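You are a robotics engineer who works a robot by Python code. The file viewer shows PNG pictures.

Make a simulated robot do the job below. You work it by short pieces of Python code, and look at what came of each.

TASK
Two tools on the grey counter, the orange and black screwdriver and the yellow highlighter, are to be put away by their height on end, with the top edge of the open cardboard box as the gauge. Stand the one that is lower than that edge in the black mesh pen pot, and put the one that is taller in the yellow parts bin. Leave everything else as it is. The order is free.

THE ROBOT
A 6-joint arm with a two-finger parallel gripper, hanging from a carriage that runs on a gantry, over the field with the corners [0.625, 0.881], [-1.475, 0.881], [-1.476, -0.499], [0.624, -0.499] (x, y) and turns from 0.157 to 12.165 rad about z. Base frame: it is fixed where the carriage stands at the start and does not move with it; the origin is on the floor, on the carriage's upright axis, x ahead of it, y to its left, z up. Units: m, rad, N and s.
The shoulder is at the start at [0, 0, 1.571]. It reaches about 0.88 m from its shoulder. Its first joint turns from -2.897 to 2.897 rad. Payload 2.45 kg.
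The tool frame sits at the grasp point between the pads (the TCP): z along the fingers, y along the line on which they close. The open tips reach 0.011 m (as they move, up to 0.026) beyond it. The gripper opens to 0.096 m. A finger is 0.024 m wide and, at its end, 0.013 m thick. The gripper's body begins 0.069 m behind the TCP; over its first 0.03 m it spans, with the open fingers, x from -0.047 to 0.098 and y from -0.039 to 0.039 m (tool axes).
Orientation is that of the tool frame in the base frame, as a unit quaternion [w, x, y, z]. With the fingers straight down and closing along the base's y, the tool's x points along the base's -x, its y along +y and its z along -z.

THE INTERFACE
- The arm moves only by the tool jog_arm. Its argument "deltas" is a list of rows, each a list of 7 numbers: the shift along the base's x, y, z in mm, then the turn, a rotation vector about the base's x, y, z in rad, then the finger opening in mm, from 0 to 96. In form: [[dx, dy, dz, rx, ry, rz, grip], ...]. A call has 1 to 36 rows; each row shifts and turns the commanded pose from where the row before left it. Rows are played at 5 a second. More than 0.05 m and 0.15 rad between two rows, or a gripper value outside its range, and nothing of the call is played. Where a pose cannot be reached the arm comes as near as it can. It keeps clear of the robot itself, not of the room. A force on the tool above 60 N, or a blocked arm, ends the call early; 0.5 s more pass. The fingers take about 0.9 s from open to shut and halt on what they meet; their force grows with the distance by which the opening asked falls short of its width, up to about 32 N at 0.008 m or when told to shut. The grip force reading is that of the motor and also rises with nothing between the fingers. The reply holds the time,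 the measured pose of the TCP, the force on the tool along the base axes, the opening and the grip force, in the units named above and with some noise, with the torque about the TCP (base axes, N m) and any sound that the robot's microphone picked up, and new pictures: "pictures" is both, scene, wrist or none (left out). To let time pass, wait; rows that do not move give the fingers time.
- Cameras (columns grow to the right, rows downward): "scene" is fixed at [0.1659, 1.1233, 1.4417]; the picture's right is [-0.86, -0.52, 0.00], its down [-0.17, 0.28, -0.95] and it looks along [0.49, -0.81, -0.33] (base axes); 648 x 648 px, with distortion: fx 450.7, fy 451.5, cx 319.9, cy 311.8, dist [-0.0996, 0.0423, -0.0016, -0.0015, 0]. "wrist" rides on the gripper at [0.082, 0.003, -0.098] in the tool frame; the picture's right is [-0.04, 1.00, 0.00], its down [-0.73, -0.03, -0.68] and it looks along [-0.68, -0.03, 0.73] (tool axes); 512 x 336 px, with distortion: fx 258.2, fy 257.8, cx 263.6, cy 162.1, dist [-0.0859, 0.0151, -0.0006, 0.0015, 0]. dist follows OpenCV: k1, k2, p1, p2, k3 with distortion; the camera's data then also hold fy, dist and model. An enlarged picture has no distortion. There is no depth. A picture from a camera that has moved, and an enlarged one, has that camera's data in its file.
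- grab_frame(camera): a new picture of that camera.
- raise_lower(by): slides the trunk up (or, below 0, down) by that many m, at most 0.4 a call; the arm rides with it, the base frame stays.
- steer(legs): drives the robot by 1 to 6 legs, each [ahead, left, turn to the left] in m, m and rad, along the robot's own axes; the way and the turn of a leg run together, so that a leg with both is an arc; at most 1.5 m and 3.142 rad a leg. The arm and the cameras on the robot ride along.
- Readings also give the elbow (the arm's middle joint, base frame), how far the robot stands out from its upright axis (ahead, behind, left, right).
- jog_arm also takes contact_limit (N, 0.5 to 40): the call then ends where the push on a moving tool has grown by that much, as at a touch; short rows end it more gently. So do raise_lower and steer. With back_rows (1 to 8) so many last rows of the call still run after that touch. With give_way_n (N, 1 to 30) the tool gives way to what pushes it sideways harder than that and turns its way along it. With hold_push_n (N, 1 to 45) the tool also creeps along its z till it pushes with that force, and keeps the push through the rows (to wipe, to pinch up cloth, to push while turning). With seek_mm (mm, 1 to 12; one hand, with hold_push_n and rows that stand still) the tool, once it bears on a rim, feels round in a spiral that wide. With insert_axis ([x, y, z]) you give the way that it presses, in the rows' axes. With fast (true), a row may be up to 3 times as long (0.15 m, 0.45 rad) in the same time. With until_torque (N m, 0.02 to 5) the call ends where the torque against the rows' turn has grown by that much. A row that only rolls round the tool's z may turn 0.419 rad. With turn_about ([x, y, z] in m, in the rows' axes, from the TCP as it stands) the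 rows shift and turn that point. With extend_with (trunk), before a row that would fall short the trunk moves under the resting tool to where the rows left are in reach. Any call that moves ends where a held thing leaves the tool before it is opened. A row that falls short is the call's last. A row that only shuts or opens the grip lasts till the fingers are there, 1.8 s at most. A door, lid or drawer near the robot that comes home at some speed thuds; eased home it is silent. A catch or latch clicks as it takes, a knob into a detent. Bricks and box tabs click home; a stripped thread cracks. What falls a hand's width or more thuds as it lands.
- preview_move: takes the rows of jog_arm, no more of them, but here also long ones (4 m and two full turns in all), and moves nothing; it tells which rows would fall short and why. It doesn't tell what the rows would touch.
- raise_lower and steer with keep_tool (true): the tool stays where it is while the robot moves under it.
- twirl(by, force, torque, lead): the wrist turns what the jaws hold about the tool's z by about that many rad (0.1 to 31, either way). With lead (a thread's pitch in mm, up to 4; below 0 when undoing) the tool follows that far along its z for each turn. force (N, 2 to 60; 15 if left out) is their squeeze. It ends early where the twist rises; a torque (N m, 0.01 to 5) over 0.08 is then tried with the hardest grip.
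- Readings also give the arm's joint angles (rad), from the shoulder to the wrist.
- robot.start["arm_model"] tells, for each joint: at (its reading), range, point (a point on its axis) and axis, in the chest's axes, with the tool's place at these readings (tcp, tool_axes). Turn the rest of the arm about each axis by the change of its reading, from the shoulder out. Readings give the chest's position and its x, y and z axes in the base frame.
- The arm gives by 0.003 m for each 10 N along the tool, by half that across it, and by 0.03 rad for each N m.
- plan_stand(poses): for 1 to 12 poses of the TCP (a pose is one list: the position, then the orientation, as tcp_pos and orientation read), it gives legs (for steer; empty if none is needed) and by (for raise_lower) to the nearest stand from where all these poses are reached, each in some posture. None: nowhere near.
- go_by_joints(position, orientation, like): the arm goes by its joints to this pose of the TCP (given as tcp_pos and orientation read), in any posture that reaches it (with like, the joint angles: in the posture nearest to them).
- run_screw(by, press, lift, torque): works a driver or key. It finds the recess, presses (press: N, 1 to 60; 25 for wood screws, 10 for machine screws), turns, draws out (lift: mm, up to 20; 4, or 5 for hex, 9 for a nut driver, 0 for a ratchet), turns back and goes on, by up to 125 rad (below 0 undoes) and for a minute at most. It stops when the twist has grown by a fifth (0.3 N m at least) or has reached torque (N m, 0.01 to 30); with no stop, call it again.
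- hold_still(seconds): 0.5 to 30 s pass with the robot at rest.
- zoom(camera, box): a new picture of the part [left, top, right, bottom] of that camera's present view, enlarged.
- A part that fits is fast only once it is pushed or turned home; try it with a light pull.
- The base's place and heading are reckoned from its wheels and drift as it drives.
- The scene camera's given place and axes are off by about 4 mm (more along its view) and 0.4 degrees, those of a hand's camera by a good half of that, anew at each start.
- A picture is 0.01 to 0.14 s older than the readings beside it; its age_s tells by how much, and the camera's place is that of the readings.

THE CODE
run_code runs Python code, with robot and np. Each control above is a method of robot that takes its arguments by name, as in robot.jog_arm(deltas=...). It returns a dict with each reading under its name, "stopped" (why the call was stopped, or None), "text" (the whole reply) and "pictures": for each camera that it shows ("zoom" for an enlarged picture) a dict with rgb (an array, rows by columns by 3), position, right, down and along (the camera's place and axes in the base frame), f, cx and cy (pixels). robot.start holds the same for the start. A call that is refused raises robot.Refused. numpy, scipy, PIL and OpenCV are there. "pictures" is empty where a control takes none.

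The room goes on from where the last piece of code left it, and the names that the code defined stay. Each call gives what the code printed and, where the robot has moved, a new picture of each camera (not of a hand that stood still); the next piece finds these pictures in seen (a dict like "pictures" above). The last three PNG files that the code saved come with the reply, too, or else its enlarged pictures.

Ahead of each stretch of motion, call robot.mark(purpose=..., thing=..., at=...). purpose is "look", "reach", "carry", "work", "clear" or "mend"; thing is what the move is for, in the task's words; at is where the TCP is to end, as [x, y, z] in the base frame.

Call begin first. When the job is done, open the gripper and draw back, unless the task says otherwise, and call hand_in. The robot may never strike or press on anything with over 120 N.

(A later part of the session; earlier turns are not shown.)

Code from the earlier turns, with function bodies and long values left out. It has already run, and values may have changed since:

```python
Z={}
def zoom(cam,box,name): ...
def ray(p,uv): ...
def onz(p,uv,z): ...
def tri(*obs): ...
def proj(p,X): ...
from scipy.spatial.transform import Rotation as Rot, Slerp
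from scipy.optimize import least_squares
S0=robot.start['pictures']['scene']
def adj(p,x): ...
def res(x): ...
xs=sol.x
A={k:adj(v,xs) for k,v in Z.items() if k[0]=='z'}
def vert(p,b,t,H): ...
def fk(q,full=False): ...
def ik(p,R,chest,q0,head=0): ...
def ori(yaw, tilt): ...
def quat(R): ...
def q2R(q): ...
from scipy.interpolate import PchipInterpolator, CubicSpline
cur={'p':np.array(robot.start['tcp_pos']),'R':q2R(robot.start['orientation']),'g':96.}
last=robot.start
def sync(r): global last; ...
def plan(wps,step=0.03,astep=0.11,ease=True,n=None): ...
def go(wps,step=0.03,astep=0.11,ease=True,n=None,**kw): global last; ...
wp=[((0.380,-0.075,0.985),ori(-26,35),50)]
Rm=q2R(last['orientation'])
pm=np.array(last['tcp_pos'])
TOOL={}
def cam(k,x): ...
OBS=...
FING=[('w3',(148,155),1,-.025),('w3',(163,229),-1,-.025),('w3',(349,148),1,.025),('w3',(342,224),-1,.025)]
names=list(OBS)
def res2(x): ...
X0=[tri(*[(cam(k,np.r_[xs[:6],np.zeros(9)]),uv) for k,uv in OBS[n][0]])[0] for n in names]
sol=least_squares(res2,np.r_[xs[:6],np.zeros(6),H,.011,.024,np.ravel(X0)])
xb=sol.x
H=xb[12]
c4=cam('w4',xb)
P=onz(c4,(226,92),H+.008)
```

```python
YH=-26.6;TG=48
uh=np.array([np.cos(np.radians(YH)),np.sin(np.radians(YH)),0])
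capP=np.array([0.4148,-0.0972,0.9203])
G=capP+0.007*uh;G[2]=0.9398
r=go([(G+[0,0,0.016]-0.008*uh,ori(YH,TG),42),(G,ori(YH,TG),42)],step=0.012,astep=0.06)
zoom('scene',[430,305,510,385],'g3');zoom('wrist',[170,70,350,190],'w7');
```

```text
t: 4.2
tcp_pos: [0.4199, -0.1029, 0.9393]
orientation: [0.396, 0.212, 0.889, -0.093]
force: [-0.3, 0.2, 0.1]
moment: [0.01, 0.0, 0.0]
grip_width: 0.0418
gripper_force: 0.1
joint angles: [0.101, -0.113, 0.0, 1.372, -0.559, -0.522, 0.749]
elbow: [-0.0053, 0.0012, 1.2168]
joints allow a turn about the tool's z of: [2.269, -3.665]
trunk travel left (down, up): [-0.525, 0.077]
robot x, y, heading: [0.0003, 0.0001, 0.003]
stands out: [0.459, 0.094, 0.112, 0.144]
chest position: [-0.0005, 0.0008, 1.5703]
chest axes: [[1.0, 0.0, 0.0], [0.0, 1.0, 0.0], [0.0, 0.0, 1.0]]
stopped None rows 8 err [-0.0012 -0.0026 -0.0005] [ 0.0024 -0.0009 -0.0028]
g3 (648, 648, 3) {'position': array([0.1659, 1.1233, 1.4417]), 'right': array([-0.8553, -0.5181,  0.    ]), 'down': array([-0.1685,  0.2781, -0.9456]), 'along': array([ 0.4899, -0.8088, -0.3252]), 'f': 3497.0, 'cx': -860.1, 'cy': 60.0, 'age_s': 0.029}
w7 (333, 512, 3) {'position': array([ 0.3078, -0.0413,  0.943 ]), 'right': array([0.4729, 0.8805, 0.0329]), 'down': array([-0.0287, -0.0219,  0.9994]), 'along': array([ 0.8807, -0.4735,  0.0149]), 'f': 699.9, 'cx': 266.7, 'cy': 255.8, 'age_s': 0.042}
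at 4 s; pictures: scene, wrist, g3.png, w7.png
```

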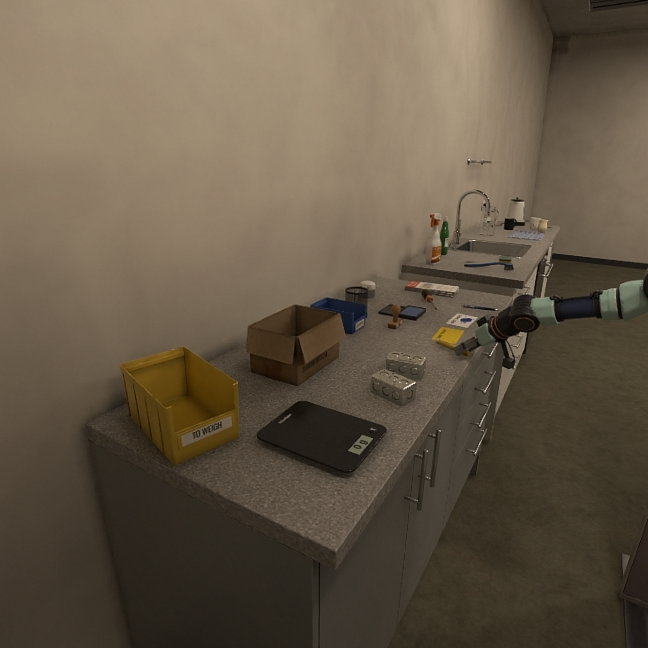

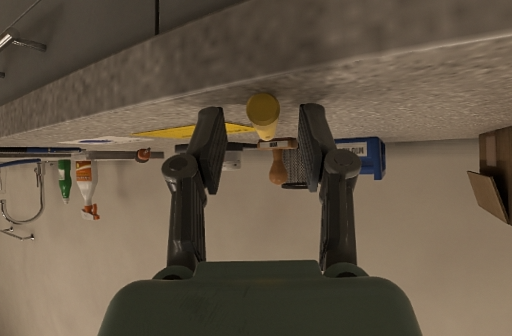

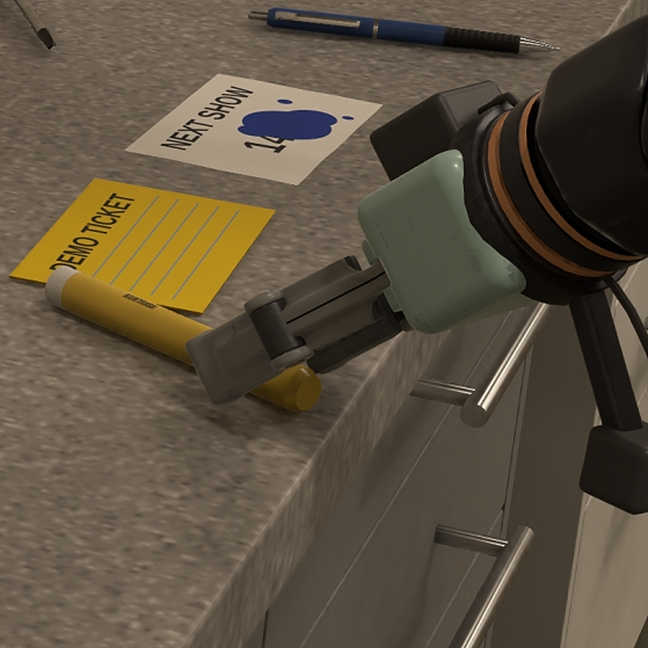

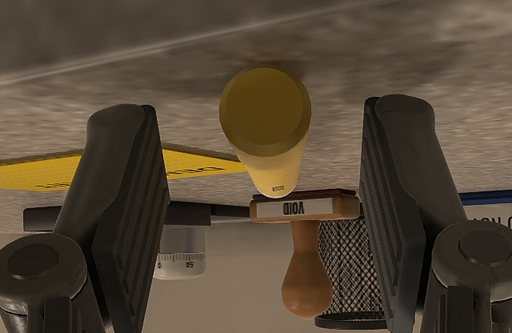

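```python
Rg=ori(YH,TG)
G2=G+[0,0,-0.001]+0.0007*Rg[:,1]
r=go([(G2,Rg,24)],n=1)
r=robot.jog_arm(deltas=[[0,0,0,0,0,0,0],[0,0,0,0,0,0,0]]);cur['g']=0;last=r;print(r['text'])
grasp=(np.array(r['tcp_pos']),q2R(r['orientation']))
zoom('scene',[430,305,510,385],'g3');zoom('wrist',[170,70,350,190],'w8');
```

```text
t: 4.9
tcp_pos: [0.421, -0.102, 0.9373]
orientation: [0.396, 0.212, 0.889, -0.093]
force: [0.6, -0.5, 1.2]
moment: [0.02, -0.01, -0.01]
grip_width: 0.0238
gripper_force: 0.2
joint angles: [0.101, -0.112, 0.0, 1.367, -0.562, -0.518, 0.752]
elbow: [-0.0019, -0.0017, 1.2139]
joints allow a turn about the tool's z of: [2.269, -3.665]
trunk travel left (down, up): [-0.525, 0.077]
robot x, y, heading: [0.0003, 0.0001, 0.003]
stands out: [0.456, 0.094, 0.112, 0.136]
chest position: [-0.0005, 0.0008, 1.5703]
chest axes: [[1.0, 0.0, 0.0], [0.0, 1.0, 0.0], [0.0, 0.0, 1.0]]
stopped None rows 1 err [-0.0004 -0.0023 -0.0015] [ 0.0024 -0.0009 -0.0028]
t: 5.9
tcp_pos: [0.4214, -0.1018, 0.9373]
orientation: [0.397, 0.211, 0.889, -0.093]
force: [0.3, 0.3, -0.6]
mean force: [0.15, 0.12, -0.12]
moment: [0.0, 0.01, 0.01]
grip_width: 0.0168
gripper_force: 32.1
joint angles: [0.101, -0.112, 0.0, 1.365, -0.564, -0.518, 0.754]
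elbow: [-0.0019, -0.0017, 1.2139]
joints allow a turn about the tool's z of: [2.269, -3.665]
trunk travel left (down, up): [-0.525, 0.077]
robot x, y, heading: [0.0003, 0.0001, 0.003]
stands out: [0.455, 0.094, 0.112, 0.132]
chest position: [-0.0005, 0.0008, 1.5703]
chest axes: [[1.0, 0.0, 0.0], [0.0, 1.0, 0.0], [0.0, 0.0, 1.0]]
g3 (648, 648, 3) {'position': array([0.1659, 1.1233, 1.4417]), 'right': array([-0.8553, -0.5181,  0.    ]), 'down': array([-0.1685,  0.2781, -0.9456]), 'along': array([ 0.4899, -0.8088, -0.3252]), 'f': 3497.0, 'cx': -860.1, 'cy': 60.0, 'age_s': 0.022}
w8 (333, 512, 3) {'position': array([ 0.3078, -0.0405,  0.9425]), 'right': array([0.4727, 0.8806, 0.032 ]), 'down': array([-0.0274, -0.0216,  0.9994]), 'along': array([ 0.8807, -0.4733,  0.0139]), 'f': 699.9, 'cx': 266.7, 'cy': 255.8, 'age_s': 0.035}
at 6 s; pictures: scene, wrist, g3.png, w8.png
```

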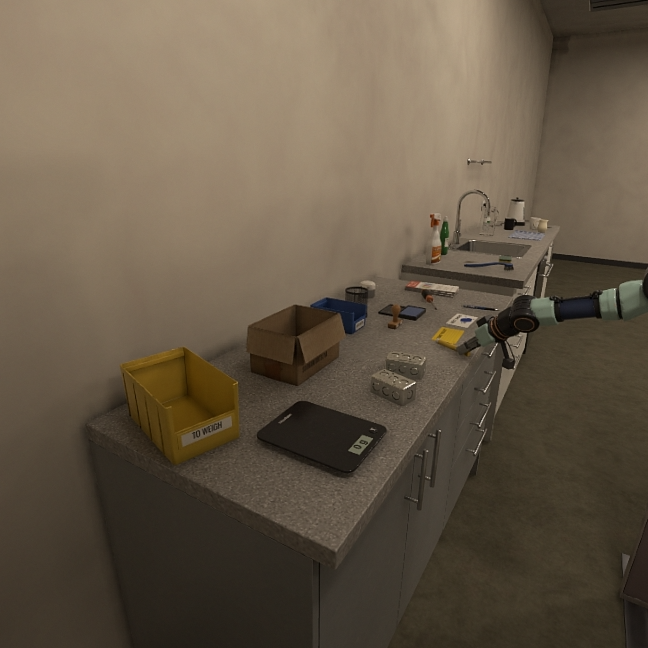

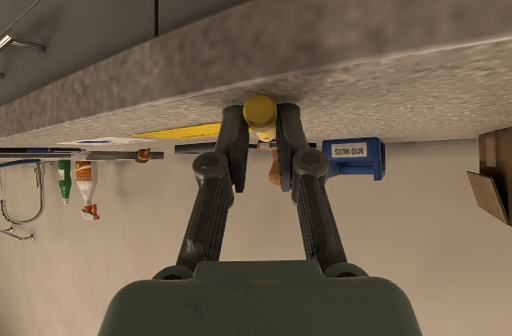

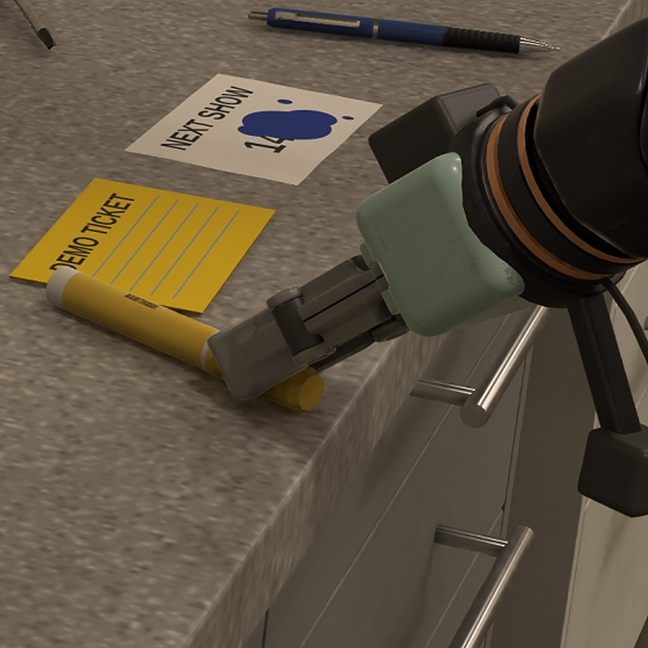

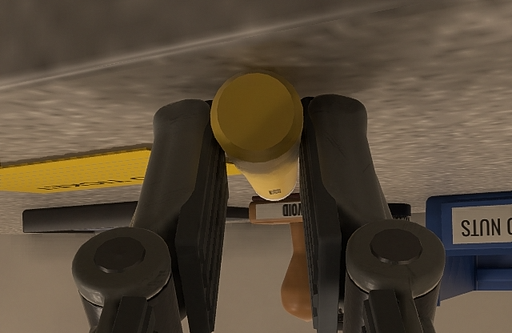

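```python
pg,Rgm=grasp
cap_t=Rgm.T@(capP-pg);ax_t=Rgm.T@uh;cap_t[1]=0;print(cap_t,ax_t);LH=0.122
POT=np.array([0.8514,-0.2431])
def hlpose(xy,zbot,yaw,tilt=TG-90):
    R=ori(yaw,tilt);return np.r_[xy,zbot]-R@(cap_t+LH*ax_t),R
for yaw in(-100,-110,-120):
  for ch in [(0.43,-0.17,1.57),(0.45,-0.2,1.57)]:
    print(yaw,ch);q=np.array([0.2,0.3,0,1.5,0.7,-1.8,1.6])
    for k,(p,R) in {'potup':hlpose(POT,1.04,yaw),'pot':hlpose(POT,0.915,yaw),'sdup':((0.70,-0.58,1.10),ori(-60,0)),'sd':((0.70,-0.58,0.938),ori(-60,0))}.items():
        q,e=ik(p,R,np.array(ch),q);print('  ',k,np.round(p,3),q.round(2),round(e,4))
```

```text
[0.018  0.     0.0054] [-0.6678  0.0008  0.7443]
-100 (0.43, -0.17, 1.57)
   potup [ 0.848 -0.26   1.154] [ 0.54  0.34  0.    1.56  0.79 -2.01  1.53] 0.0129
   pot [ 0.848 -0.26   1.029] [ 0.54  0.36  0.    1.15  0.69 -1.76  1.25] 0.0
   sdup [ 0.7  -0.58  1.1 ] [ 0.99  0.46  0.    1.41 -0.   -1.86  0.06] 0.0
   sd [ 0.7   -0.58   0.938] [ 0.99  0.53  0.    0.74 -0.   -1.27  0.06] 0.0
-100 (0.45, -0.2, 1.57)
   potup [ 0.848 -0.26   1.154] [ 0.51  0.24  0.    1.7   0.81 -2.01  1.59] 0.0137
   pot [ 0.848 -0.26   1.029] [ 0.51  0.25  0.    1.3   0.7  -1.78  1.31] 0.0
   sdup [ 0.7  -0.58  1.1 ] [ 0.99  0.35  0.    1.57 -0.   -1.92  0.06] 0.0
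   sd [ 0.7   -0.58   0.938] [ 0.99  0.38  0.    1.   -0.   -1.38  0.06] 0.0
-110 (0.43, -0.17, 1.57)
   potup [ 0.845 -0.259  1.154] [ 0.56  0.28  0.    1.66  0.8  -1.99  1.68] 0.0
   pot [ 0.845 -0.259  1.029] [ 0.56  0.26  0.    1.28  0.72 -1.69  1.4 ] 0.0
   sdup [ 0.7  -0.58  1.1 ] [ 0.99  0.46  0.    1.41 -0.   -1.86  0.06] 0.0
   sd [ 0.7   -0.58   0.938] [ 0.99  0.53  0.    0.74 -0.   -1.27  0.06] 0.0
-110 (0.45, -0.2, 1.57)
   potup [ 0.845 -0.259  1.154] [ 0.52  0.2   0.    1.79  0.8  -1.99  1.74] 0.0
   pot [ 0.845 -0.259  1.029] [ 0.52  0.16  0.    1.42  0.73 -1.7   1.45] 0.0
   sdup [ 0.7  -0.58  1.1 ] [ 0.99  0.35  0.    1.57 -0.   -1.92  0.06] 0.0
   sd [ 0.7   -0.58   0.938] [ 0.99  0.38  0.    1.   -0.   -1.38  0.06] 0.0
-120 (0.43, -0.17, 1.57)
   potup [ 0.843 -0.258  1.154] [ 0.57  0.21  0.    1.77  0.78 -1.9   1.82] 0.0
   pot [ 0.843 -0.258  1.029] [ 0.57  0.18  0.    1.4   0.73 -1.61  1.54] 0.0
   sdup [ 0.7  -0.58  1.1 ] [ 0.99  0.46  0.    1.41 -0.   -1.86  0.06] 0.0
   sd [ 0.7   -0.58   0.938] [ 0.99  0.53  0.    0.74 -0.   -1.27  0.06] 0.0
-120 (0.45, -0.2, 1.57)
   potup [ 0.843 -0.258  1.154] [ 0.53  0.12  0.    1.89  0.78 -1.89  1.87] 0.0
   pot [ 0.843 -0.258  1.029] [ 0.53  0.08  0.    1.53  0.73 -1.6   1.59] 0.0
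   sdup [ 0.7  -0.58  1.1 ] [ 0.99  0.35  0.    1.57 -0.   -1.92  0.06] 0.0
   sd [ 0.7   -0.58   0.938] [ 0.99  0.38  0.    1.   -0.   -1.38  0.06] 0.0
at 6 s; pictures: none, as the robot has not moved
```

```python
YP=-118;ST=np.array([0.44,-0.19,0])
pu,Ru=hlpose(POT,1.04,YP)
wp=[(G2+[-0.002,0.003,0.04],ori(YH,TG-2),0),((0.411,-0.083,1.075),ori(-72,2),0),(pu-ST,Ru,0)]
rows,pp,rr=plan(wp,0.02,0.12)
q=np.array(last['joint angles'])
for p,R in zip(pp,rr.as_matrix()):
    q,e=ik(p,R,np.array([0,0,1.571]),q);print(p.round(3),(p+R@(cap_t+LH*ax_t)).round(3),(p+R@[0.1,0,-0.1]).round(3),q.round(2),round(e,4))
pv=robot.preview_move(deltas=rows)['text'];print(pv)
if 'every row is in reach' in pv:
    robot.mark(purpose='carry',thing='yellow highlighter',at=[float(v) for v in hlpose(POT,0.915,YP)[0]])
    r=go(wp,0.02,0.12)
    u,v=proj(S0,np.array(r['tcp_pos'])-[0,0,0.04])[0]
    zoom('scene',[int(u-45),int(v-45),int(u+45),int(v+45)],'g4');zoom('wrist',[170,70,350,190],'w9');
```

```text
[ 0.421 -0.1    0.939] [ 0.523 -0.151  0.922] [ 0.295 -0.036  0.931] [ 0.09 -0.11  0.    1.37 -0.56 -0.53  0.76] 0.0
[ 0.421 -0.099  0.947] [ 0.523 -0.15   0.929] [ 0.295 -0.036  0.941] [ 0.09 -0.12  0.    1.41 -0.53 -0.56  0.71] 0.0
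[ 0.42  -0.098  0.964] [ 0.522 -0.149  0.945] [ 0.294 -0.035  0.96 ] [ 0.09 -0.14  0.    1.5  -0.47 -0.63  0.65] 0.0
[ 0.419 -0.096  0.981] [ 0.52  -0.148  0.959] [ 0.294 -0.031  0.981] [ 0.09 -0.15  0.    1.58 -0.41 -0.72  0.6 ] 0.0
[ 0.418 -0.095  0.995] [ 0.513 -0.153  0.963] [ 0.299 -0.02   1.006] [ 0.08 -0.12  0.    1.64 -0.37 -0.89  0.64] 0.0
[ 0.417 -0.093  1.007] [ 0.505 -0.157  0.966] [ 0.305 -0.01   1.03 ] [ 0.08 -0.09  0.    1.69 -0.33 -1.05  0.67] 0.0
[ 0.416 -0.092  1.019] [ 0.496 -0.159  0.969] [ 0.313 -0.002  1.053] [ 0.08 -0.05  0.    1.72 -0.29 -1.2   0.72] 0.0
[ 0.415 -0.091  1.029] [ 0.486 -0.16   0.97 ] [0.322 0.005 1.075] [ 0.09 -0.01  0.    1.73 -0.25 -1.34  0.76] 0.0
[ 0.415 -0.089  1.039] [ 0.476 -0.16   0.972] [0.332 0.011 1.096] [ 0.1   0.04  0.    1.74 -0.21 -1.47  0.82] 0.0
[ 0.414 -0.088  1.048] [ 0.465 -0.159  0.973] [0.343 0.014 1.116] [ 0.12  0.09  0.    1.73 -0.17 -1.58  0.87] 0.0
[ 0.413 -0.086  1.057] [ 0.454 -0.156  0.975] [0.355 0.016 1.135] [ 0.14  0.14  0.    1.71 -0.13 -1.69  0.93] 0.0
[ 0.412 -0.085  1.066] [ 0.443 -0.152  0.978] [0.367 0.017 1.154] [ 0.16  0.18  0.    1.69 -0.08 -1.79  1.  ] 0.0
[ 0.411 -0.083  1.075] [ 0.432 -0.146  0.981] [0.379 0.015 1.172] [ 0.18  0.23  0.    1.67 -0.03 -1.88  1.06] 0.0
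[ 0.41  -0.081  1.085] [ 0.427 -0.138  0.985] [0.385 0.011 1.189] [ 0.23  0.24  0.    1.69  0.06 -1.91  1.14] 0.0
[ 0.409 -0.08   1.094] [ 0.422 -0.129  0.99 ] [0.391 0.005 1.206] [ 0.27  0.24  0.    1.7   0.15 -1.94  1.21] 0.0
[ 0.408 -0.078  1.103] [ 0.418 -0.12   0.995] [ 0.396 -0.002  1.221] [ 0.31  0.24  0.    1.72  0.24 -1.96  1.29] 0.0
[ 0.408 -0.077  1.112] [ 0.415 -0.109  1.001] [ 0.4   -0.01   1.236] [ 0.35  0.24  0.    1.74  0.34 -1.98  1.38] 0.0
[ 0.407 -0.075  1.12 ] [ 0.413 -0.099  1.007] [ 0.403 -0.019  1.25 ] [ 0.39  0.24  0.    1.75  0.43 -1.98  1.47] 0.0
[ 0.406 -0.073  1.129] [ 0.411 -0.088  1.014] [ 0.406 -0.029  1.263] [ 0.43  0.23  0.    1.77  0.52 -1.98  1.55] 0.0
[ 0.405 -0.072  1.137] [ 0.41  -0.077  1.022] [ 0.407 -0.039  1.274] [ 0.46  0.21  0.    1.78  0.61 -1.96  1.64] 0.0
[ 0.404 -0.07   1.145] [ 0.41  -0.066  1.03 ] [ 0.408 -0.049  1.284] [ 0.5   0.2   0.    1.8   0.69 -1.94  1.73] 0.0
[ 0.404 -0.069  1.151] [ 0.411 -0.057  1.036] [ 0.407 -0.057  1.292] [ 0.53  0.18  0.    1.81  0.76 -1.92  1.79] 0.0
[ 0.403 -0.068  1.154] [ 0.411 -0.053  1.04 ] [ 0.407 -0.062  1.295] [ 0.54  0.17  0.    1.82  0.79 -1.91  1.83] 0.0
every row is in reach
t: 10.7
tcp_pos: [0.4024, -0.0688, 1.1545]
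orientation: [-0.183, 0.802, 0.479, 0.307]
force: [-0.6, 0.5, -0.9]
moment: [0.0, -0.03, 0.04]
grip_width: 0.0168
gripper_force: 31.9
joint angles: [0.539, 0.169, 0.0, 1.82, 0.785, -1.908, 1.829]
elbow: [0.0825, -0.0491, 1.2297]
joints allow a turn about the tool's z of: [1.047, -4.712]
trunk travel left (down, up): [-0.525, 0.077]
robot x, y, heading: [0.0003, 0.0001, 0.003]
stands out: [0.434, 0.094, 0.112, 0.261]
chest position: [-0.0005, 0.0008, 1.5703]
chest axes: [[1.0, 0.0, 0.0], [0.0, 1.0, 0.0], [0.0, 0.0, 1.0]]
stopped None rows 22 err [-0.0008 -0.0006  0.0005] [-0.0022  0.0005 -0.0055]
g4 (648, 648, 3) {'position': array([0.1659, 1.1233, 1.4417]), 'right': array([-0.8553, -0.5181,  0.    ]), 'down': array([-0.1685,  0.2781, -0.9456]), 'along': array([ 0.4899, -0.8088, -0.3252]), 'f': 3115.9, 'cx': -767.0, 'cy': 490.6, 'age_s': 0.019}
w9 (333, 512, 3) {'position': array([ 0.4021, -0.0747,  1.2818]), 'right': array([ 0.8664, -0.4985, -0.0276]), 'down': array([-0.4983, -0.8669,  0.0146]), 'along': array([-0.0312,  0.001 , -0.9996]), 'f': 699.9, 'cx': 266.7, 'cy': 255.8, 'age_s': 0.032}
at 11 s; pictures: scene, wrist, g4.png, w9.png
```

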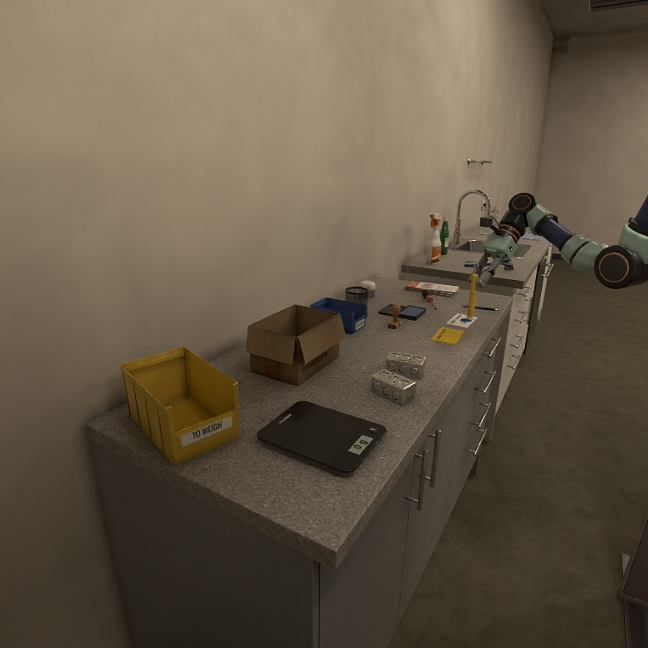

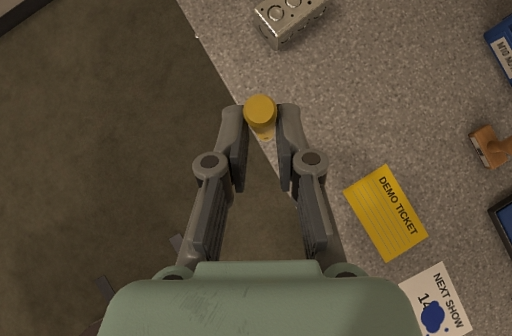

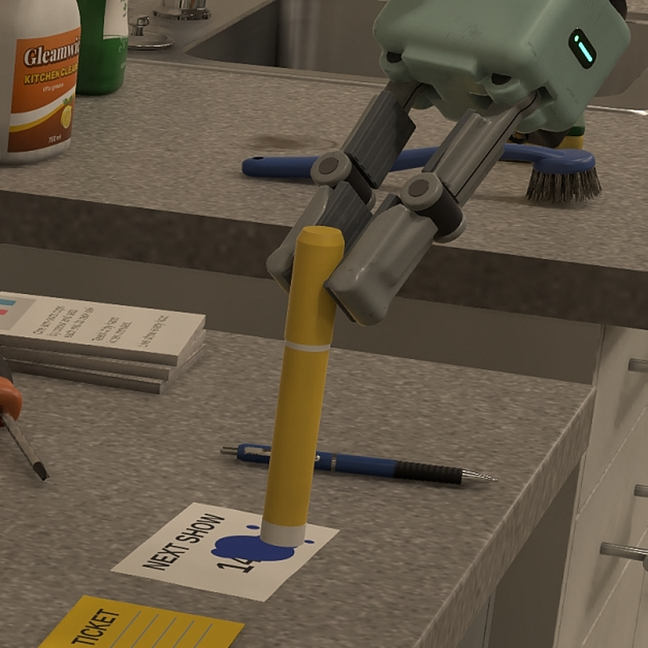

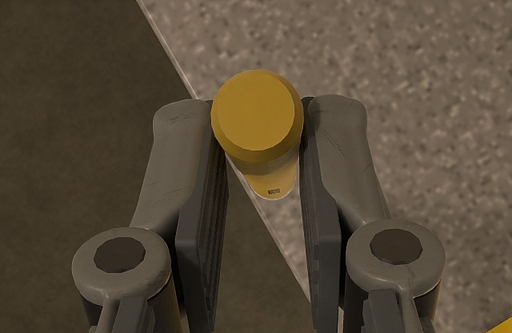

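```python
pm=np.array(last['tcp_pos']);Rm=q2R(last['orientation']);TOOL['w9']=(pm,Rm)
top=tri((cam('g4',xb),(321,231)),(cam('w9',xb),(256,109)));print(top,pm+Rm@cap_t)
o,d=ray(cam('g4',xb),(282,539));s_=((top[0]-o)[:2]@d[:2])/(d[:2]@d[:2]);bot=o+s_*d;print(bot,'height on end',top[0][2]-bot[2])
h=last['robot x, y, heading'][2]
leg=Rot.from_euler('z',-h).apply(ST)
r=robot.steer(legs=[[float(leg[0]),float(leg[1]),0]]);print(r['text'],r['stopped']);sync(r)
zoom('scene',[320,235,410,325],'g5');zoom('wrist',[170,70,350,190],'w10');
```

```text
(array([ 0.4117, -0.0528,  1.162 ]), [0.001, 0.001]) [ 0.4105 -0.0538  1.1625]
[ 0.4139 -0.0523  1.0404] height on end 0.12166838469964869
t: 13.6
tcp_pos: [0.8282, -0.2568, 1.1541]
orientation: [-0.183, 0.801, 0.48, 0.307]
force: [0.4, 0.4, -0.3]
moment: [0.01, 0.0, -0.05]
grip_width: 0.0168
gripper_force: 31.5
joint angles: [0.539, 0.168, 0.0, 1.822, 0.785, -1.908, 1.827]
elbow: [0.5094, -0.2375, 1.2296]
trunk travel left (down, up): [-0.525, 0.077]
robot x, y, heading: [0.4252, -0.1865, -0.003]
stands out: [0.433, 0.094, 0.112, 0.26]
chest position: [0.4257, -0.187, 1.5711]
chest axes: [[1.0, 0.0, 0.0], [0.0, 1.0, 0.0], [0.0, 0.0, 1.0]] None
g5 (648, 648, 3) {'position': array([0.1659, 1.1233, 1.4417]), 'right': array([-0.8553, -0.5181,  0.    ]), 'down': array([-0.1685,  0.2781, -0.9456]), 'along': array([ 0.4899, -0.8088, -0.3252]), 'f': 3220.5, 'cx': -0.7, 'cy': 552.1, 'age_s': 0.03}
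w10 (333, 512, 3) {'position': array([ 0.8284, -0.2616,  1.2826]), 'right': array([ 0.8666, -0.4985, -0.0248]), 'down': array([-0.4982, -0.867 ,  0.0146]), 'along': array([-0.0288, -0.0003, -0.9996]), 'f': 699.9, 'cx': 266.7, 'cy': 255.8, 'age_s': 0.043}
at 14 s; pictures: scene, wrist, g5.png, w10.png
```

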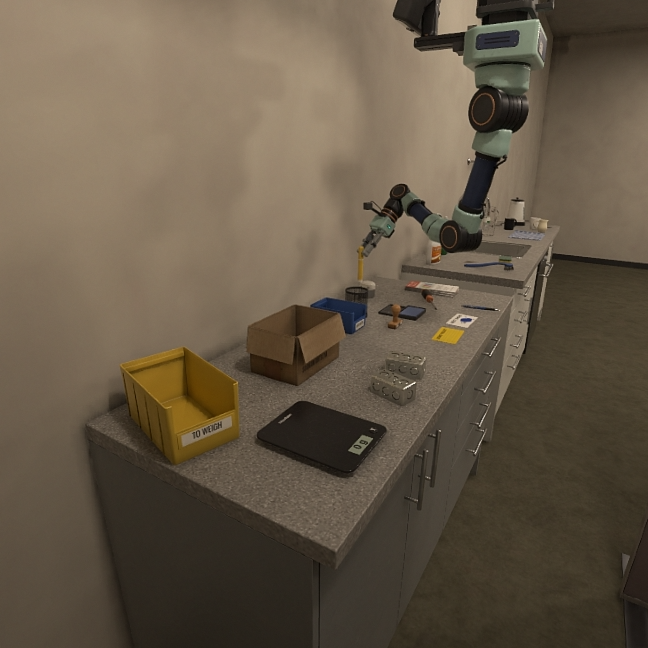

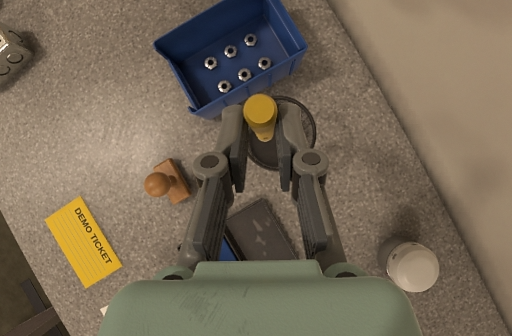

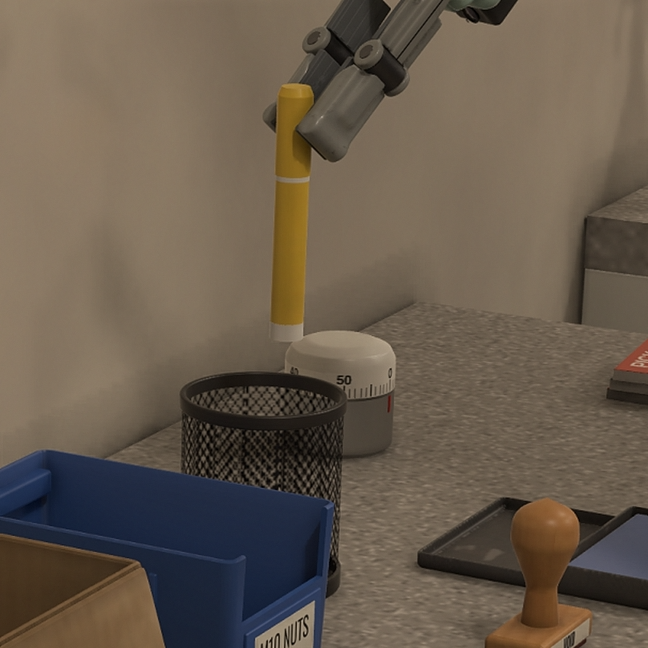

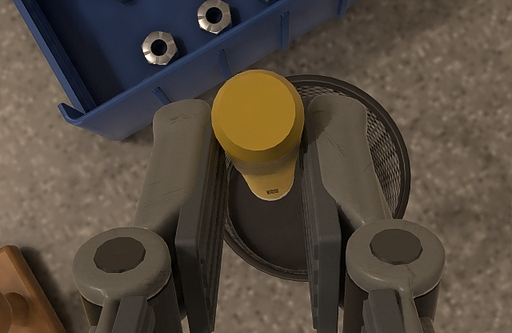

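```python
pm=np.array(last['tcp_pos']);Rm=q2R(last['orientation']);TOOL['w10']=(pm,Rm)
c=cam('w10',xb)
pts=np.array([onz(c,u,1.009)[:2] for u in[(305,74),(360,89),(398,127),(411,178),(403,216),(300,281),(260,269),(228,243)]])
s=least_squares(lambda x:np.linalg.norm(pts-x[:2],axis=1)-x[2],[.85,-.24,.04]);print(s.x,s.fun)
POT2=s.x[:2]
print('bottom',onz(c,(270,176),1.040),pm+Rm@(cap_t+LH*ax_t))
off=onz(c,(270,176),1.040)[:2]-(pm+Rm@(cap_t+LH*ax_t))[:2]
assert np.linalg.norm(POT2-POT)<0.012 and np.linalg.norm(off)<0.005
tg=POT2-off
p1,R1=hlpose(tg,1.01,YP);p2,_=hlpose(tg,0.926,YP);p3,_=hlpose(tg,0.910,YP)
r=go([(p1,R1,0),(p2,R1,0)],step=0.018)
r=go([(p3,R1,0)],n=10,ease=False,contact_limit=2.0)
zoom('scene',[320,250,410,340],'g5');zoom('wrist',[170,70,350,190],'w11');
```

```text
[ 0.8509 -0.2444  0.0403] [ 0.0002 -0.0002  0.0001  0.0001 -0.0001  0.0002 -0.0001 -0.0001]
bottom [ 0.8376 -0.2395  1.04  ] [ 0.8365 -0.242   1.0401]
t: 15.7
tcp_pos: [0.8416, -0.2625, 1.0405]
orientation: [-0.183, 0.801, 0.481, 0.307]
force: [0.8, 0.0, 0.9]
moment: [-0.02, 0.02, -0.01]
grip_width: 0.0168
gripper_force: 32.3
joint angles: [0.534, 0.173, 0.0, 1.438, 0.731, -1.627, 1.564]
elbow: [0.5088, -0.2398, 1.2291]
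joints allow a turn about the tool's z of: [1.396, -4.538]
trunk travel left (down, up): [-0.525, 0.077]
robot x, y, heading: [0.4256, -0.1866, -0.003]
stands out: [0.447, 0.094, 0.112, 0.269]
chest position: [0.4261, -0.1872, 1.5711]
chest axes: [[1.0, 0.0, 0.0], [0.0, 1.0, 0.0], [0.0, 0.0, 1.0]]
stopped None rows 9 err [-0.     -0.0005  0.0005] [-0.0031 -0.0008 -0.0014]
t: 18.0
tcp_pos: [0.8419, -0.2612, 1.0281]
orientation: [-0.183, 0.801, 0.481, 0.307]
force: [0.7, -0.7, 0.6]
moment: [0.01, 0.0, 0.01]
grip_width: 0.0168
gripper_force: 31.5
joint angles: [0.532, 0.175, 0.0, 1.401, 0.73, -1.599, 1.541]
elbow: [0.5088, -0.2398, 1.2291]
joints allow a turn about the tool's z of: [1.396, -4.538]
trunk travel left (down, up): [-0.525, 0.077]
robot x, y, heading: [0.4256, -0.1866, -0.003]
stands out: [0.446, 0.094, 0.112, 0.268]
chest position: [0.4261, -0.1872, 1.571]
chest axes: [[1.0, 0.0, 0.0], [0.0, 1.0, 0.0], [0.0, 0.0, 1.0]]
stopped in row 9: the force on the tool changed by as much as was asked; the commanded pose now lies on the row's line, as far along as the tool got
stopped stopped in row 9: the force on the tool changed by as much as was asked; the commanded pose now lies on the row's line, as far along as the tool got rows 10 err [0.0003 0.0008 0.0041] [-0.0031 -0.0008 -0.0014]
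g5 (648, 648, 3) {'position': array([0.1659, 1.1233, 1.4417]), 'right': array([-0.8553, -0.5181,  0.    ]), 'down': array([-0.1685,  0.2781, -0.9456]), 'along': array([ 0.4899, -0.8088, -0.3252]), 'f': 3223.7, 'cx': -0.7, 'cy': 444.4, 'age_s': 0.048}
w11 (333, 512, 3) {'position': array([ 0.8421, -0.2656,  1.1554]), 'right': array([ 0.8662, -0.4992, -0.0234]), 'down': array([-0.499 , -0.8664,  0.0164]), 'along': array([-0.0285, -0.0025, -0.9996]), 'f': 699.9, 'cx': 266.7, 'cy': 255.8, 'age_s': 0.028}
at 18 s; pictures: scene, wrist, g5.png, w11.png
```

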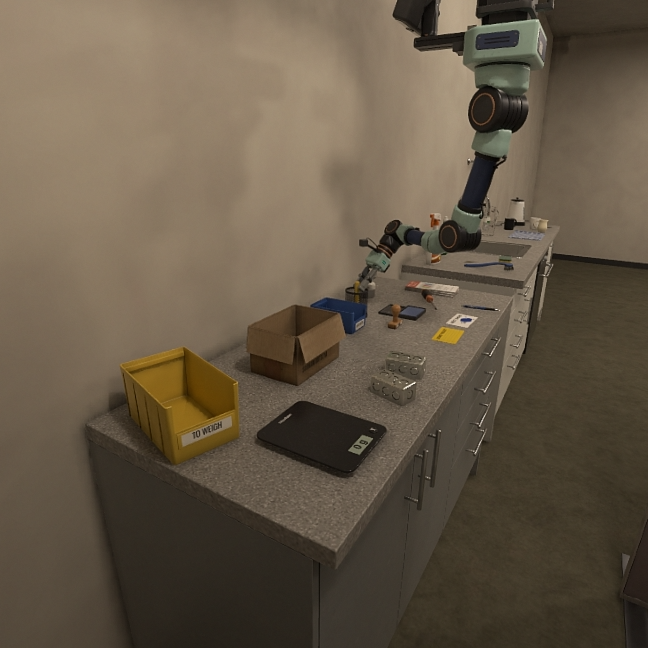

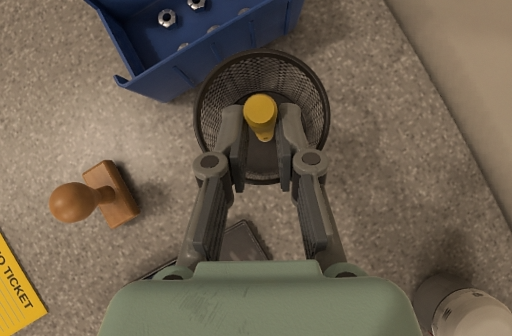

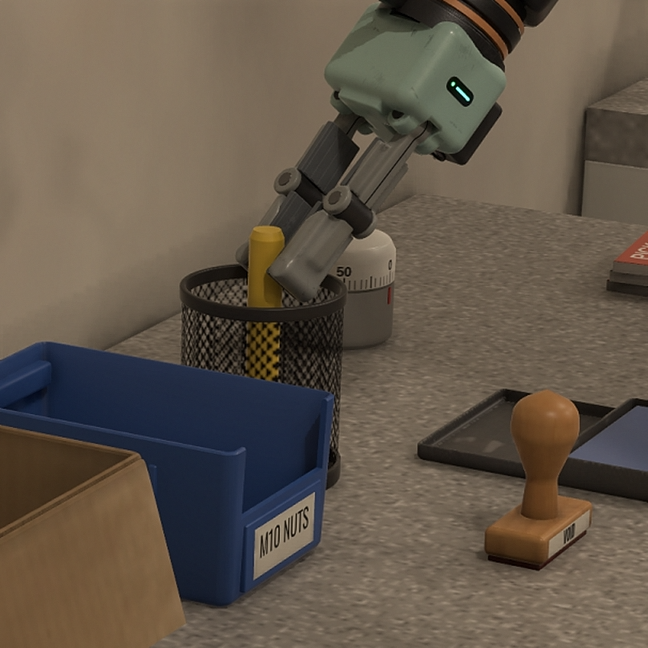

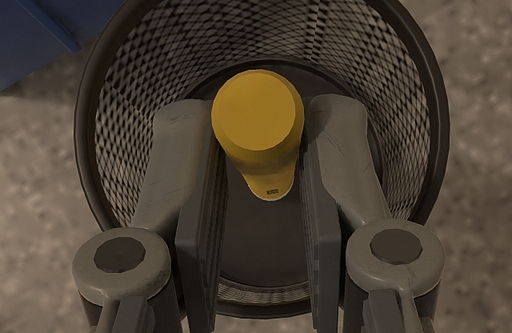

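```python
H=0.912
c6=cam('z6',xb)
sb,sn,stp=onz(c6,(252,213),H+.015),onz(c6,(330,332),H+.013),onz(c6,(408,453),H+.008);print(sb,sn,stp)
us=(sb-stp);us[2]=0;us/=np.linalg.norm(us);YS=np.degrees(np.arctan2(us[1],us[0]));print(YS)
GS=sn+0.04*us
p=cur['p'].copy();R=cur['R'].copy()
pc=p-0.03*R[:,2]+[0,0,0.028]
robot.mark(purpose='clear',thing='yellow highlighter',at=[float(v) for v in pc])
r=robot.jog_arm(deltas=[[0,0,0,0,0,0,30]]);cur['g']=30;print(r['text'])
r=go([(pc,R,30)],step=0.016)
pre=np.r_[(GS-0.012*us)[:2],1.02]
wp=[((0.77,-0.42,1.085),ori(-90,-18),50),(pre,ori(YS,0),62)]
pv=robot.preview_move(deltas=plan(wp)[0])['text'];print(pv)
if 'every row is in reach' in pv and not r['stopped']:
    robot.mark(purpose='reach',thing='orange and black screwdriver',at=[float(GS[0]),float(GS[1]),0.941])
    r=go(wp)
zoom('scene',[330,270,390,330],'g6');zoom('wrist',[110,0,410,196],'w12');
```

```text
[ 0.7308 -0.6323  0.927 ] [ 0.6692 -0.5242  0.925 ] [ 0.617  -0.4369  0.92  ]
-59.7808003198218
t: 18.8
tcp_pos: [0.8419, -0.2612, 1.028]
orientation: [-0.183, 0.801, 0.481, 0.307]
force: [0.1, -0.5, 0.7]
mean force: [0.11, 0.0, -0.04]
moment: [0.0, -0.02, 0.02]
grip_width: 0.0296
gripper_force: 0.1
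joint angles: [0.532, 0.175, 0.0, 1.4, 0.73, -1.599, 1.541]
elbow: [0.5088, -0.2398, 1.2291]
joints allow a turn about the tool's z of: [1.396, -4.538]
trunk travel left (down, up): [-0.525, 0.077]
robot x, y, heading: [0.4256, -0.1866, -0.003]
stands out: [0.453, 0.094, 0.112, 0.268]
chest position: [0.4261, -0.1872, 1.5711]
chest axes: [[1.0, 0.0, 0.0], [0.0, 1.0, 0.0], [0.0, 0.0, 1.0]]
t: 20.3
tcp_pos: [0.833, -0.2763, 1.078]
orientation: [-0.182, 0.801, 0.48, 0.307]
force: [-0.4, 0.0, 0.0]
moment: [-0.01, -0.01, 0.0]
grip_width: 0.0296
gripper_force: 0.1
joint angles: [0.579, 0.171, 0.0, 1.566, 0.742, -1.749, 1.614]
elbow: [0.5075, -0.2392, 1.2294]
joints allow a turn about the tool's z of: [1.396, -4.538]
trunk travel left (down, up): [-0.525, 0.077]
robot x, y, heading: [0.4256, -0.1866, -0.003]
stands out: [0.443, 0.095, 0.112, 0.284]
chest position: [0.4261, -0.1872, 1.5711]
chest axes: [[1.0, 0.0, 0.0], [0.0, 1.0, 0.0], [0.0, 0.0, 1.0]]
stopped None rows 5 err [ 0.0006  0.0025 -0.0004] [-0.001  -0.0006 -0.0022]
would fall short: row 6, 7 (row 6: joint 5 at its end (1 is at the shoulder); short by 0.011 m and 0.052 rad; another posture of the arm reaches the last pose; with extend_with the robot looks for a place from which the rows are in reach)
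g6 (648, 648, 3) {'position': array([0.1659, 1.1233, 1.4417]), 'right': array([-0.8553, -0.5181,  0.    ]), 'down': array([-0.1685,  0.2781, -0.9456]), 'along': array([ 0.4899, -0.8088, -0.3252]), 'f': 4850.0, 'cx': -109.1, 'cy': 450.7, 'age_s': 0.045}
w12 (333, 512, 3) {'position': array([ 0.832 , -0.2828,  1.2058]), 'right': array([ 0.8662, -0.499 , -0.0252]), 'down': array([-0.4987, -0.8666,  0.0165]), 'along': array([-0.03  , -0.0017, -0.9996]), 'f': 412.4, 'cx': 263.5, 'cy': 276.5, 'age_s': 0.025}
at 20 s; pictures: scene, wrist, g6.png, w12.png
```

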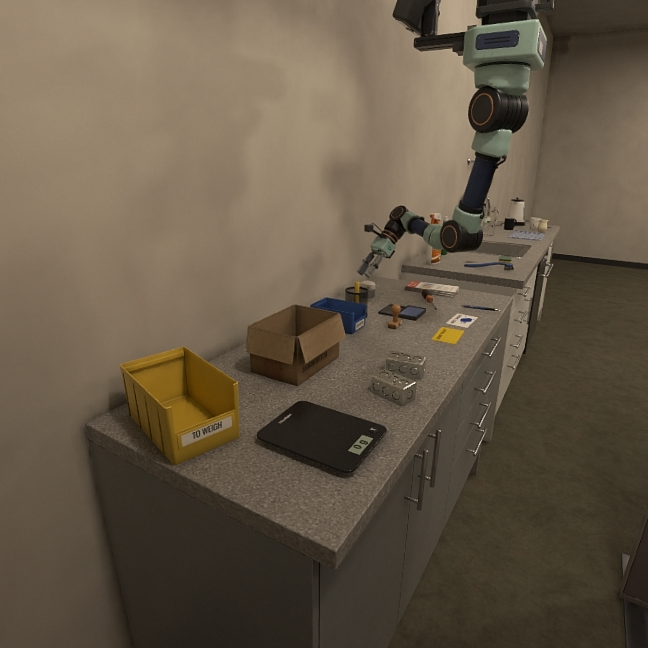

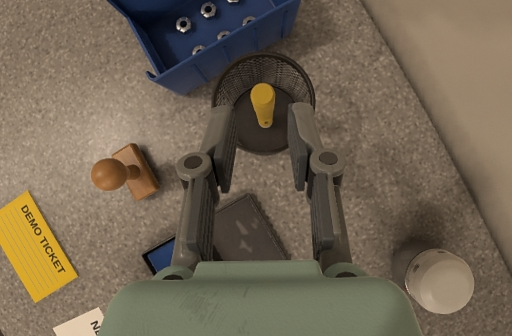

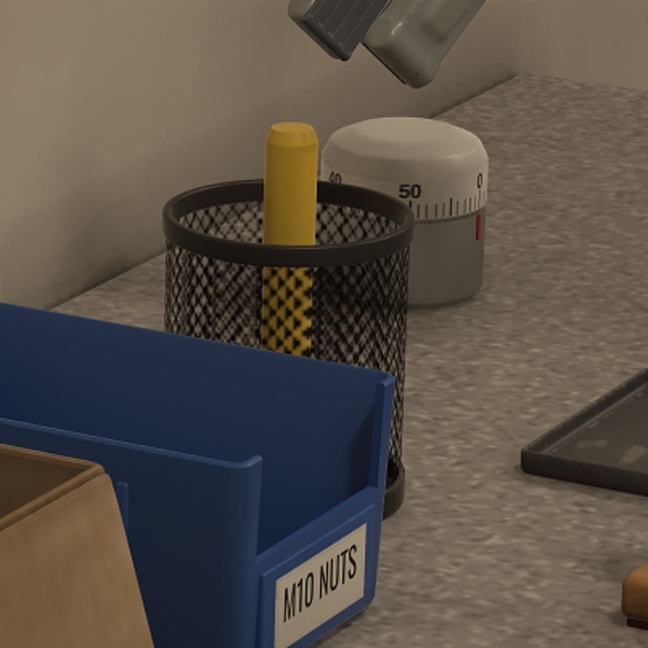

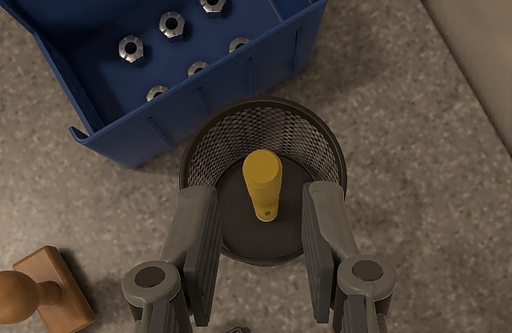

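```python
pre=np.r_[(GS-0.03*us)[:2],1.015]
wp=[((0.765,-0.41,1.06),ori(-98,-13),48),(pre,ori(YS,0),62)]
rows,pp,rr=plan(wp)
q=np.array(last['joint angles'])
for p,R in zip(pp,rr.as_matrix()):
    q,e=ik(p,R,np.array(last['chest position']),q);print(p.round(3),(p+R@[0.1,0,-0.09]).round(3),q.round(2),round(e,4))
pv=robot.preview_move(deltas=rows)['text'];print(pv)
if 'every row is in reach' in pv:
    robot.mark(purpose='reach',thing='orange and black screwdriver',at=[float(GS[0]),float(GS[1]),0.941])
    r=go(wp)
    zoom('scene',[385,240,475,330],'g7');zoom('wrist',[110,0,410,196],'w12');
```

```text
[ 0.832 -0.279  1.078] [ 0.839 -0.266  1.212] [ 0.58  0.17  0.    1.56  0.74 -1.76  1.61] 0.0
[ 0.828 -0.289  1.078] [ 0.836 -0.271  1.211] [ 0.59  0.19  0.    1.56  0.71 -1.78  1.58] 0.0
[ 0.819 -0.308  1.076] [ 0.829 -0.281  1.208] [ 0.61  0.21  0.    1.56  0.64 -1.83  1.52] 0.0
[ 0.808 -0.332  1.073] [ 0.819 -0.294  1.202] [ 0.64  0.23  0.    1.56  0.55 -1.88  1.43] 0.0
[ 0.796 -0.355  1.07 ] [ 0.808 -0.305  1.195] [ 0.65  0.24  0.    1.55  0.46 -1.91  1.34] 0.0
[ 0.784 -0.377  1.066] [ 0.796 -0.317  1.186] [ 0.67  0.25  0.    1.55  0.36 -1.93  1.24] 0.0
[ 0.772 -0.398  1.062] [ 0.784 -0.327  1.176] [ 0.68  0.26  0.    1.55  0.26 -1.93  1.14] 0.0
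[ 0.76  -0.419  1.058] [ 0.767 -0.34   1.167] [ 0.7   0.26  0.    1.55  0.19 -1.92  1.02] 0.0
[ 0.747 -0.439  1.053] [ 0.745 -0.356  1.159] [ 0.74  0.26  0.    1.54  0.15 -1.91  0.87] 0.0
[ 0.733 -0.458  1.047] [ 0.723 -0.373  1.15 ] [ 0.78  0.26  0.    1.52  0.11 -1.88  0.71] 0.0
[ 0.72  -0.477  1.04 ] [ 0.7   -0.39   1.141] [ 0.82  0.26  0.    1.51  0.08 -1.85  0.56] 0.0
[ 0.706 -0.495  1.033] [ 0.676 -0.407  1.13 ] [ 0.86  0.25  0.    1.49  0.05 -1.81  0.42] 0.0
[ 0.692 -0.513  1.025] [ 0.653 -0.425  1.119] [ 0.9   0.25  0.    1.47  0.02 -1.76  0.27] 0.0
[ 0.68  -0.526  1.018] [ 0.633 -0.439  1.11 ] [ 0.93  0.24  0.    1.46  0.01 -1.72  0.15] 0.0
[ 0.674 -0.533  1.015] [ 0.624 -0.446  1.105] [ 0.95  0.24  0.    1.45 -0.   -1.69  0.1 ] 0.0
every row is in reach
t: 23.6
tcp_pos: [0.6724, -0.5331, 1.0138]
orientation: [0.0, 0.498, 0.867, -0.002]
force: [-0.6, 0.1, -0.1]
moment: [-0.01, 0.0, 0.0]
grip_width: 0.0609
gripper_force: 0.0
joint angles: [0.948, 0.239, 0.0, 1.449, -0.003, -1.688, 0.094]
elbow: [0.4959, -0.2862, 1.2381]
joints allow a turn about the tool's z of: [2.793, -2.967]
trunk travel left (down, up): [-0.525, 0.077]
robot x, y, heading: [0.4256, -0.1866, -0.003]
stands out: [0.301, 0.096, 0.112, 0.398]
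chest position: [0.4262, -0.1872, 1.5711]
chest axes: [[1.0, 0.0, 0.0], [0.0, 1.0, 0.0], [0.0, 0.0, 1.0]]
stopped None rows 14 err [-0.0018 -0.0002 -0.0012] [-0.0035  0.002   0.0006]
g7 (648, 648, 3) {'position': array([0.1659, 1.1233, 1.4417]), 'right': array([-0.8553, -0.5181,  0.    ]), 'down': array([-0.1685,  0.2781, -0.9456]), 'along': array([ 0.4899, -0.8088, -0.3252]), 'f': 3170.4, 'cx': -459.6, 'cy': 514.3, 'age_s': 0.031}
w12 (333, 512, 3) {'position': array([ 0.6348, -0.4609,  1.1121]), 'right': array([ 0.8836,  0.4682, -0.003 ]), 'down': array([ 0.3446, -0.646 ,  0.6811]), 'along': array([ 0.3169, -0.6028, -0.7322]), 'f': 412.4, 'cx': 263.5, 'cy': 276.5, 'age_s': 0.045}
at 24 s; pictures: scene, wrist, g7.png, w12.png
```

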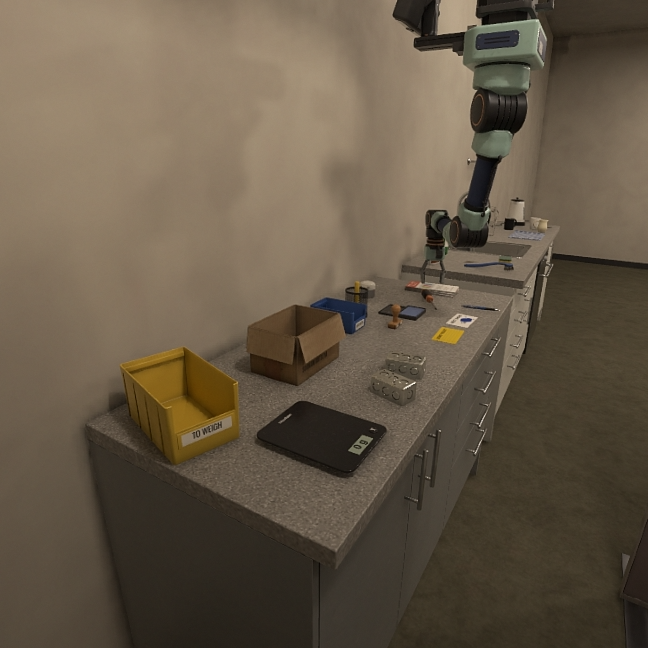

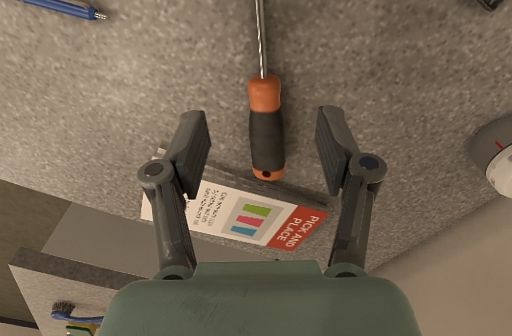

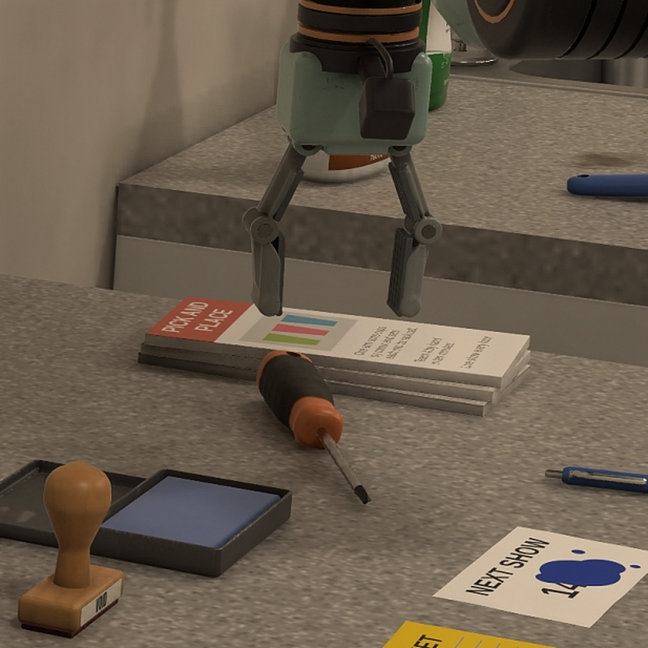

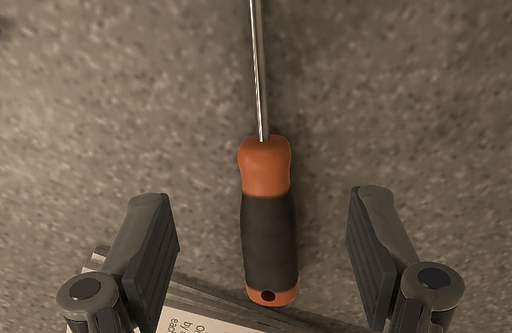

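```python
pm=np.array(last['tcp_pos']);Rm=q2R(last['orientation']);TOOL['w12']=(pm,Rm)
c=cam('w12',xb)
print('neck',tri((c,(264,141)),(c6,(330,332))),'hole',tri((c,(268,296)),(c6,(277,185))))
for h in(.013,.017):
    print(h,[onz(c,u,H+h) for u in[(256,0),(264,141),(266,185),(269,240),(272,301)]])
    for a,b in[((237,158),(291,156)),((242,185),(290,184)),((240,228),(297,226)),((244,275),(299,273))]:
        A_,B_=onz(c,a,H+h),onz(c,b,H+h);print('   w',np.linalg.norm(A_-B_).round(4),(A_+B_)/2)
for h in(.003,.008,.013,.017):print('tip',h,onz(c6,(408,453),H+h))
print('leaflets',onz(c,(104,246),H),onz(c,(310,319),H))
zoom('wrist',[200,60,340,190],'w13');TOOL['w13']=(pm,Rm)
c4=cam('z4',xb)
for b,t in [((303,592),(265,332)),((598,458),(592,213))]: print('bin',vert(c4,b,t,H))
C=np.array([onz(c4,u,H+.123) for u in[(262,335),(596,213),(351,54),(54,137)]]);print(C,np.linalg.norm(C-np.roll(C,1,0),axis=1))
print('inner floor corner',onz(c4,(367,272),H+.003),onz(c4,(248,310),H+.003),onz(c4,(490,365),H+.003))
```

```text
neck (array([ 0.6755, -0.5387,  0.9205]), [0.0019, 0.0019]) hole (array([ 0.718 , -0.6118,  0.9437]), [0.0012, 0.0012])
0.013 [array([ 0.647, -0.488,  0.925]), array([ 0.6764, -0.5365,  0.925 ]), array([ 0.6885, -0.557 ,  0.925 ]), array([ 0.707 , -0.5877,  0.925 ]), array([ 0.733 , -0.6314,  0.925 ])]
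   w 0.0265 [ 0.6802 -0.5437  0.925 ]
   w 0.0248 [ 0.6883 -0.5567  0.925 ]
   w 0.032 [ 0.7023 -0.5798  0.925 ]
   w 0.0341 [ 0.721  -0.6104  0.925 ]
0.017 [array([ 0.6468, -0.4874,  0.929 ]), array([ 0.6755, -0.5348,  0.929 ]), array([ 0.6874, -0.5549,  0.929 ]), array([ 0.7055, -0.585 ,  0.929 ]), array([ 0.7309, -0.6278,  0.929 ])]
   w 0.026 [ 0.6793 -0.542   0.929 ]
   w 0.0243 [ 0.6872 -0.5547  0.929 ]
   w 0.0313 [ 0.7009 -0.5773  0.929 ]
   w 0.0334 [ 0.7192 -0.6072  0.929 ]
tip 0.003 [ 0.6213 -0.4518  0.915 ]
tip 0.008 [ 0.617  -0.4369  0.92  ]
tip 0.013 [ 0.6128 -0.4219  0.925 ]
tip 0.017 [ 0.6093 -0.4099  0.929 ]
leaflets [ 0.6233 -0.6494  0.912 ] [ 0.7736 -0.6468  0.912 ]
w13 (333, 512, 3) {'position': array([ 0.6348, -0.4609,  1.1121]), 'right': array([ 0.8836,  0.4682, -0.003 ]), 'down': array([ 0.3446, -0.646 ,  0.6811]), 'along': array([ 0.3169, -0.6028, -0.7322]), 'f': 648.7, 'cx': 239.7, 'cy': 261.9, 'age_s': 0.045}
bin (array([0.7541, 0.6794, 0.912 ]), array([0.7553, 0.681 , 1.0334]), np.float64(0.1214))
bin (array([0.7137, 0.545 , 0.912 ]), array([0.7105, 0.542 , 1.0352]), np.float64(0.1232))
[[0.7522 0.6849 1.035 ]
 [0.7093 0.5408 1.035 ]
 [0.9345 0.4727 1.035 ]
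 [0.9775 0.6154 1.035 ]] [0.2358 0.1504 0.2353 0.149 ]
inner floor corner [0.9276 0.4831 0.915 ] [0.9498 0.5426 0.915 ] [0.8071 0.5164 0.915 ]
at 24 s; pictures: w13.png
```

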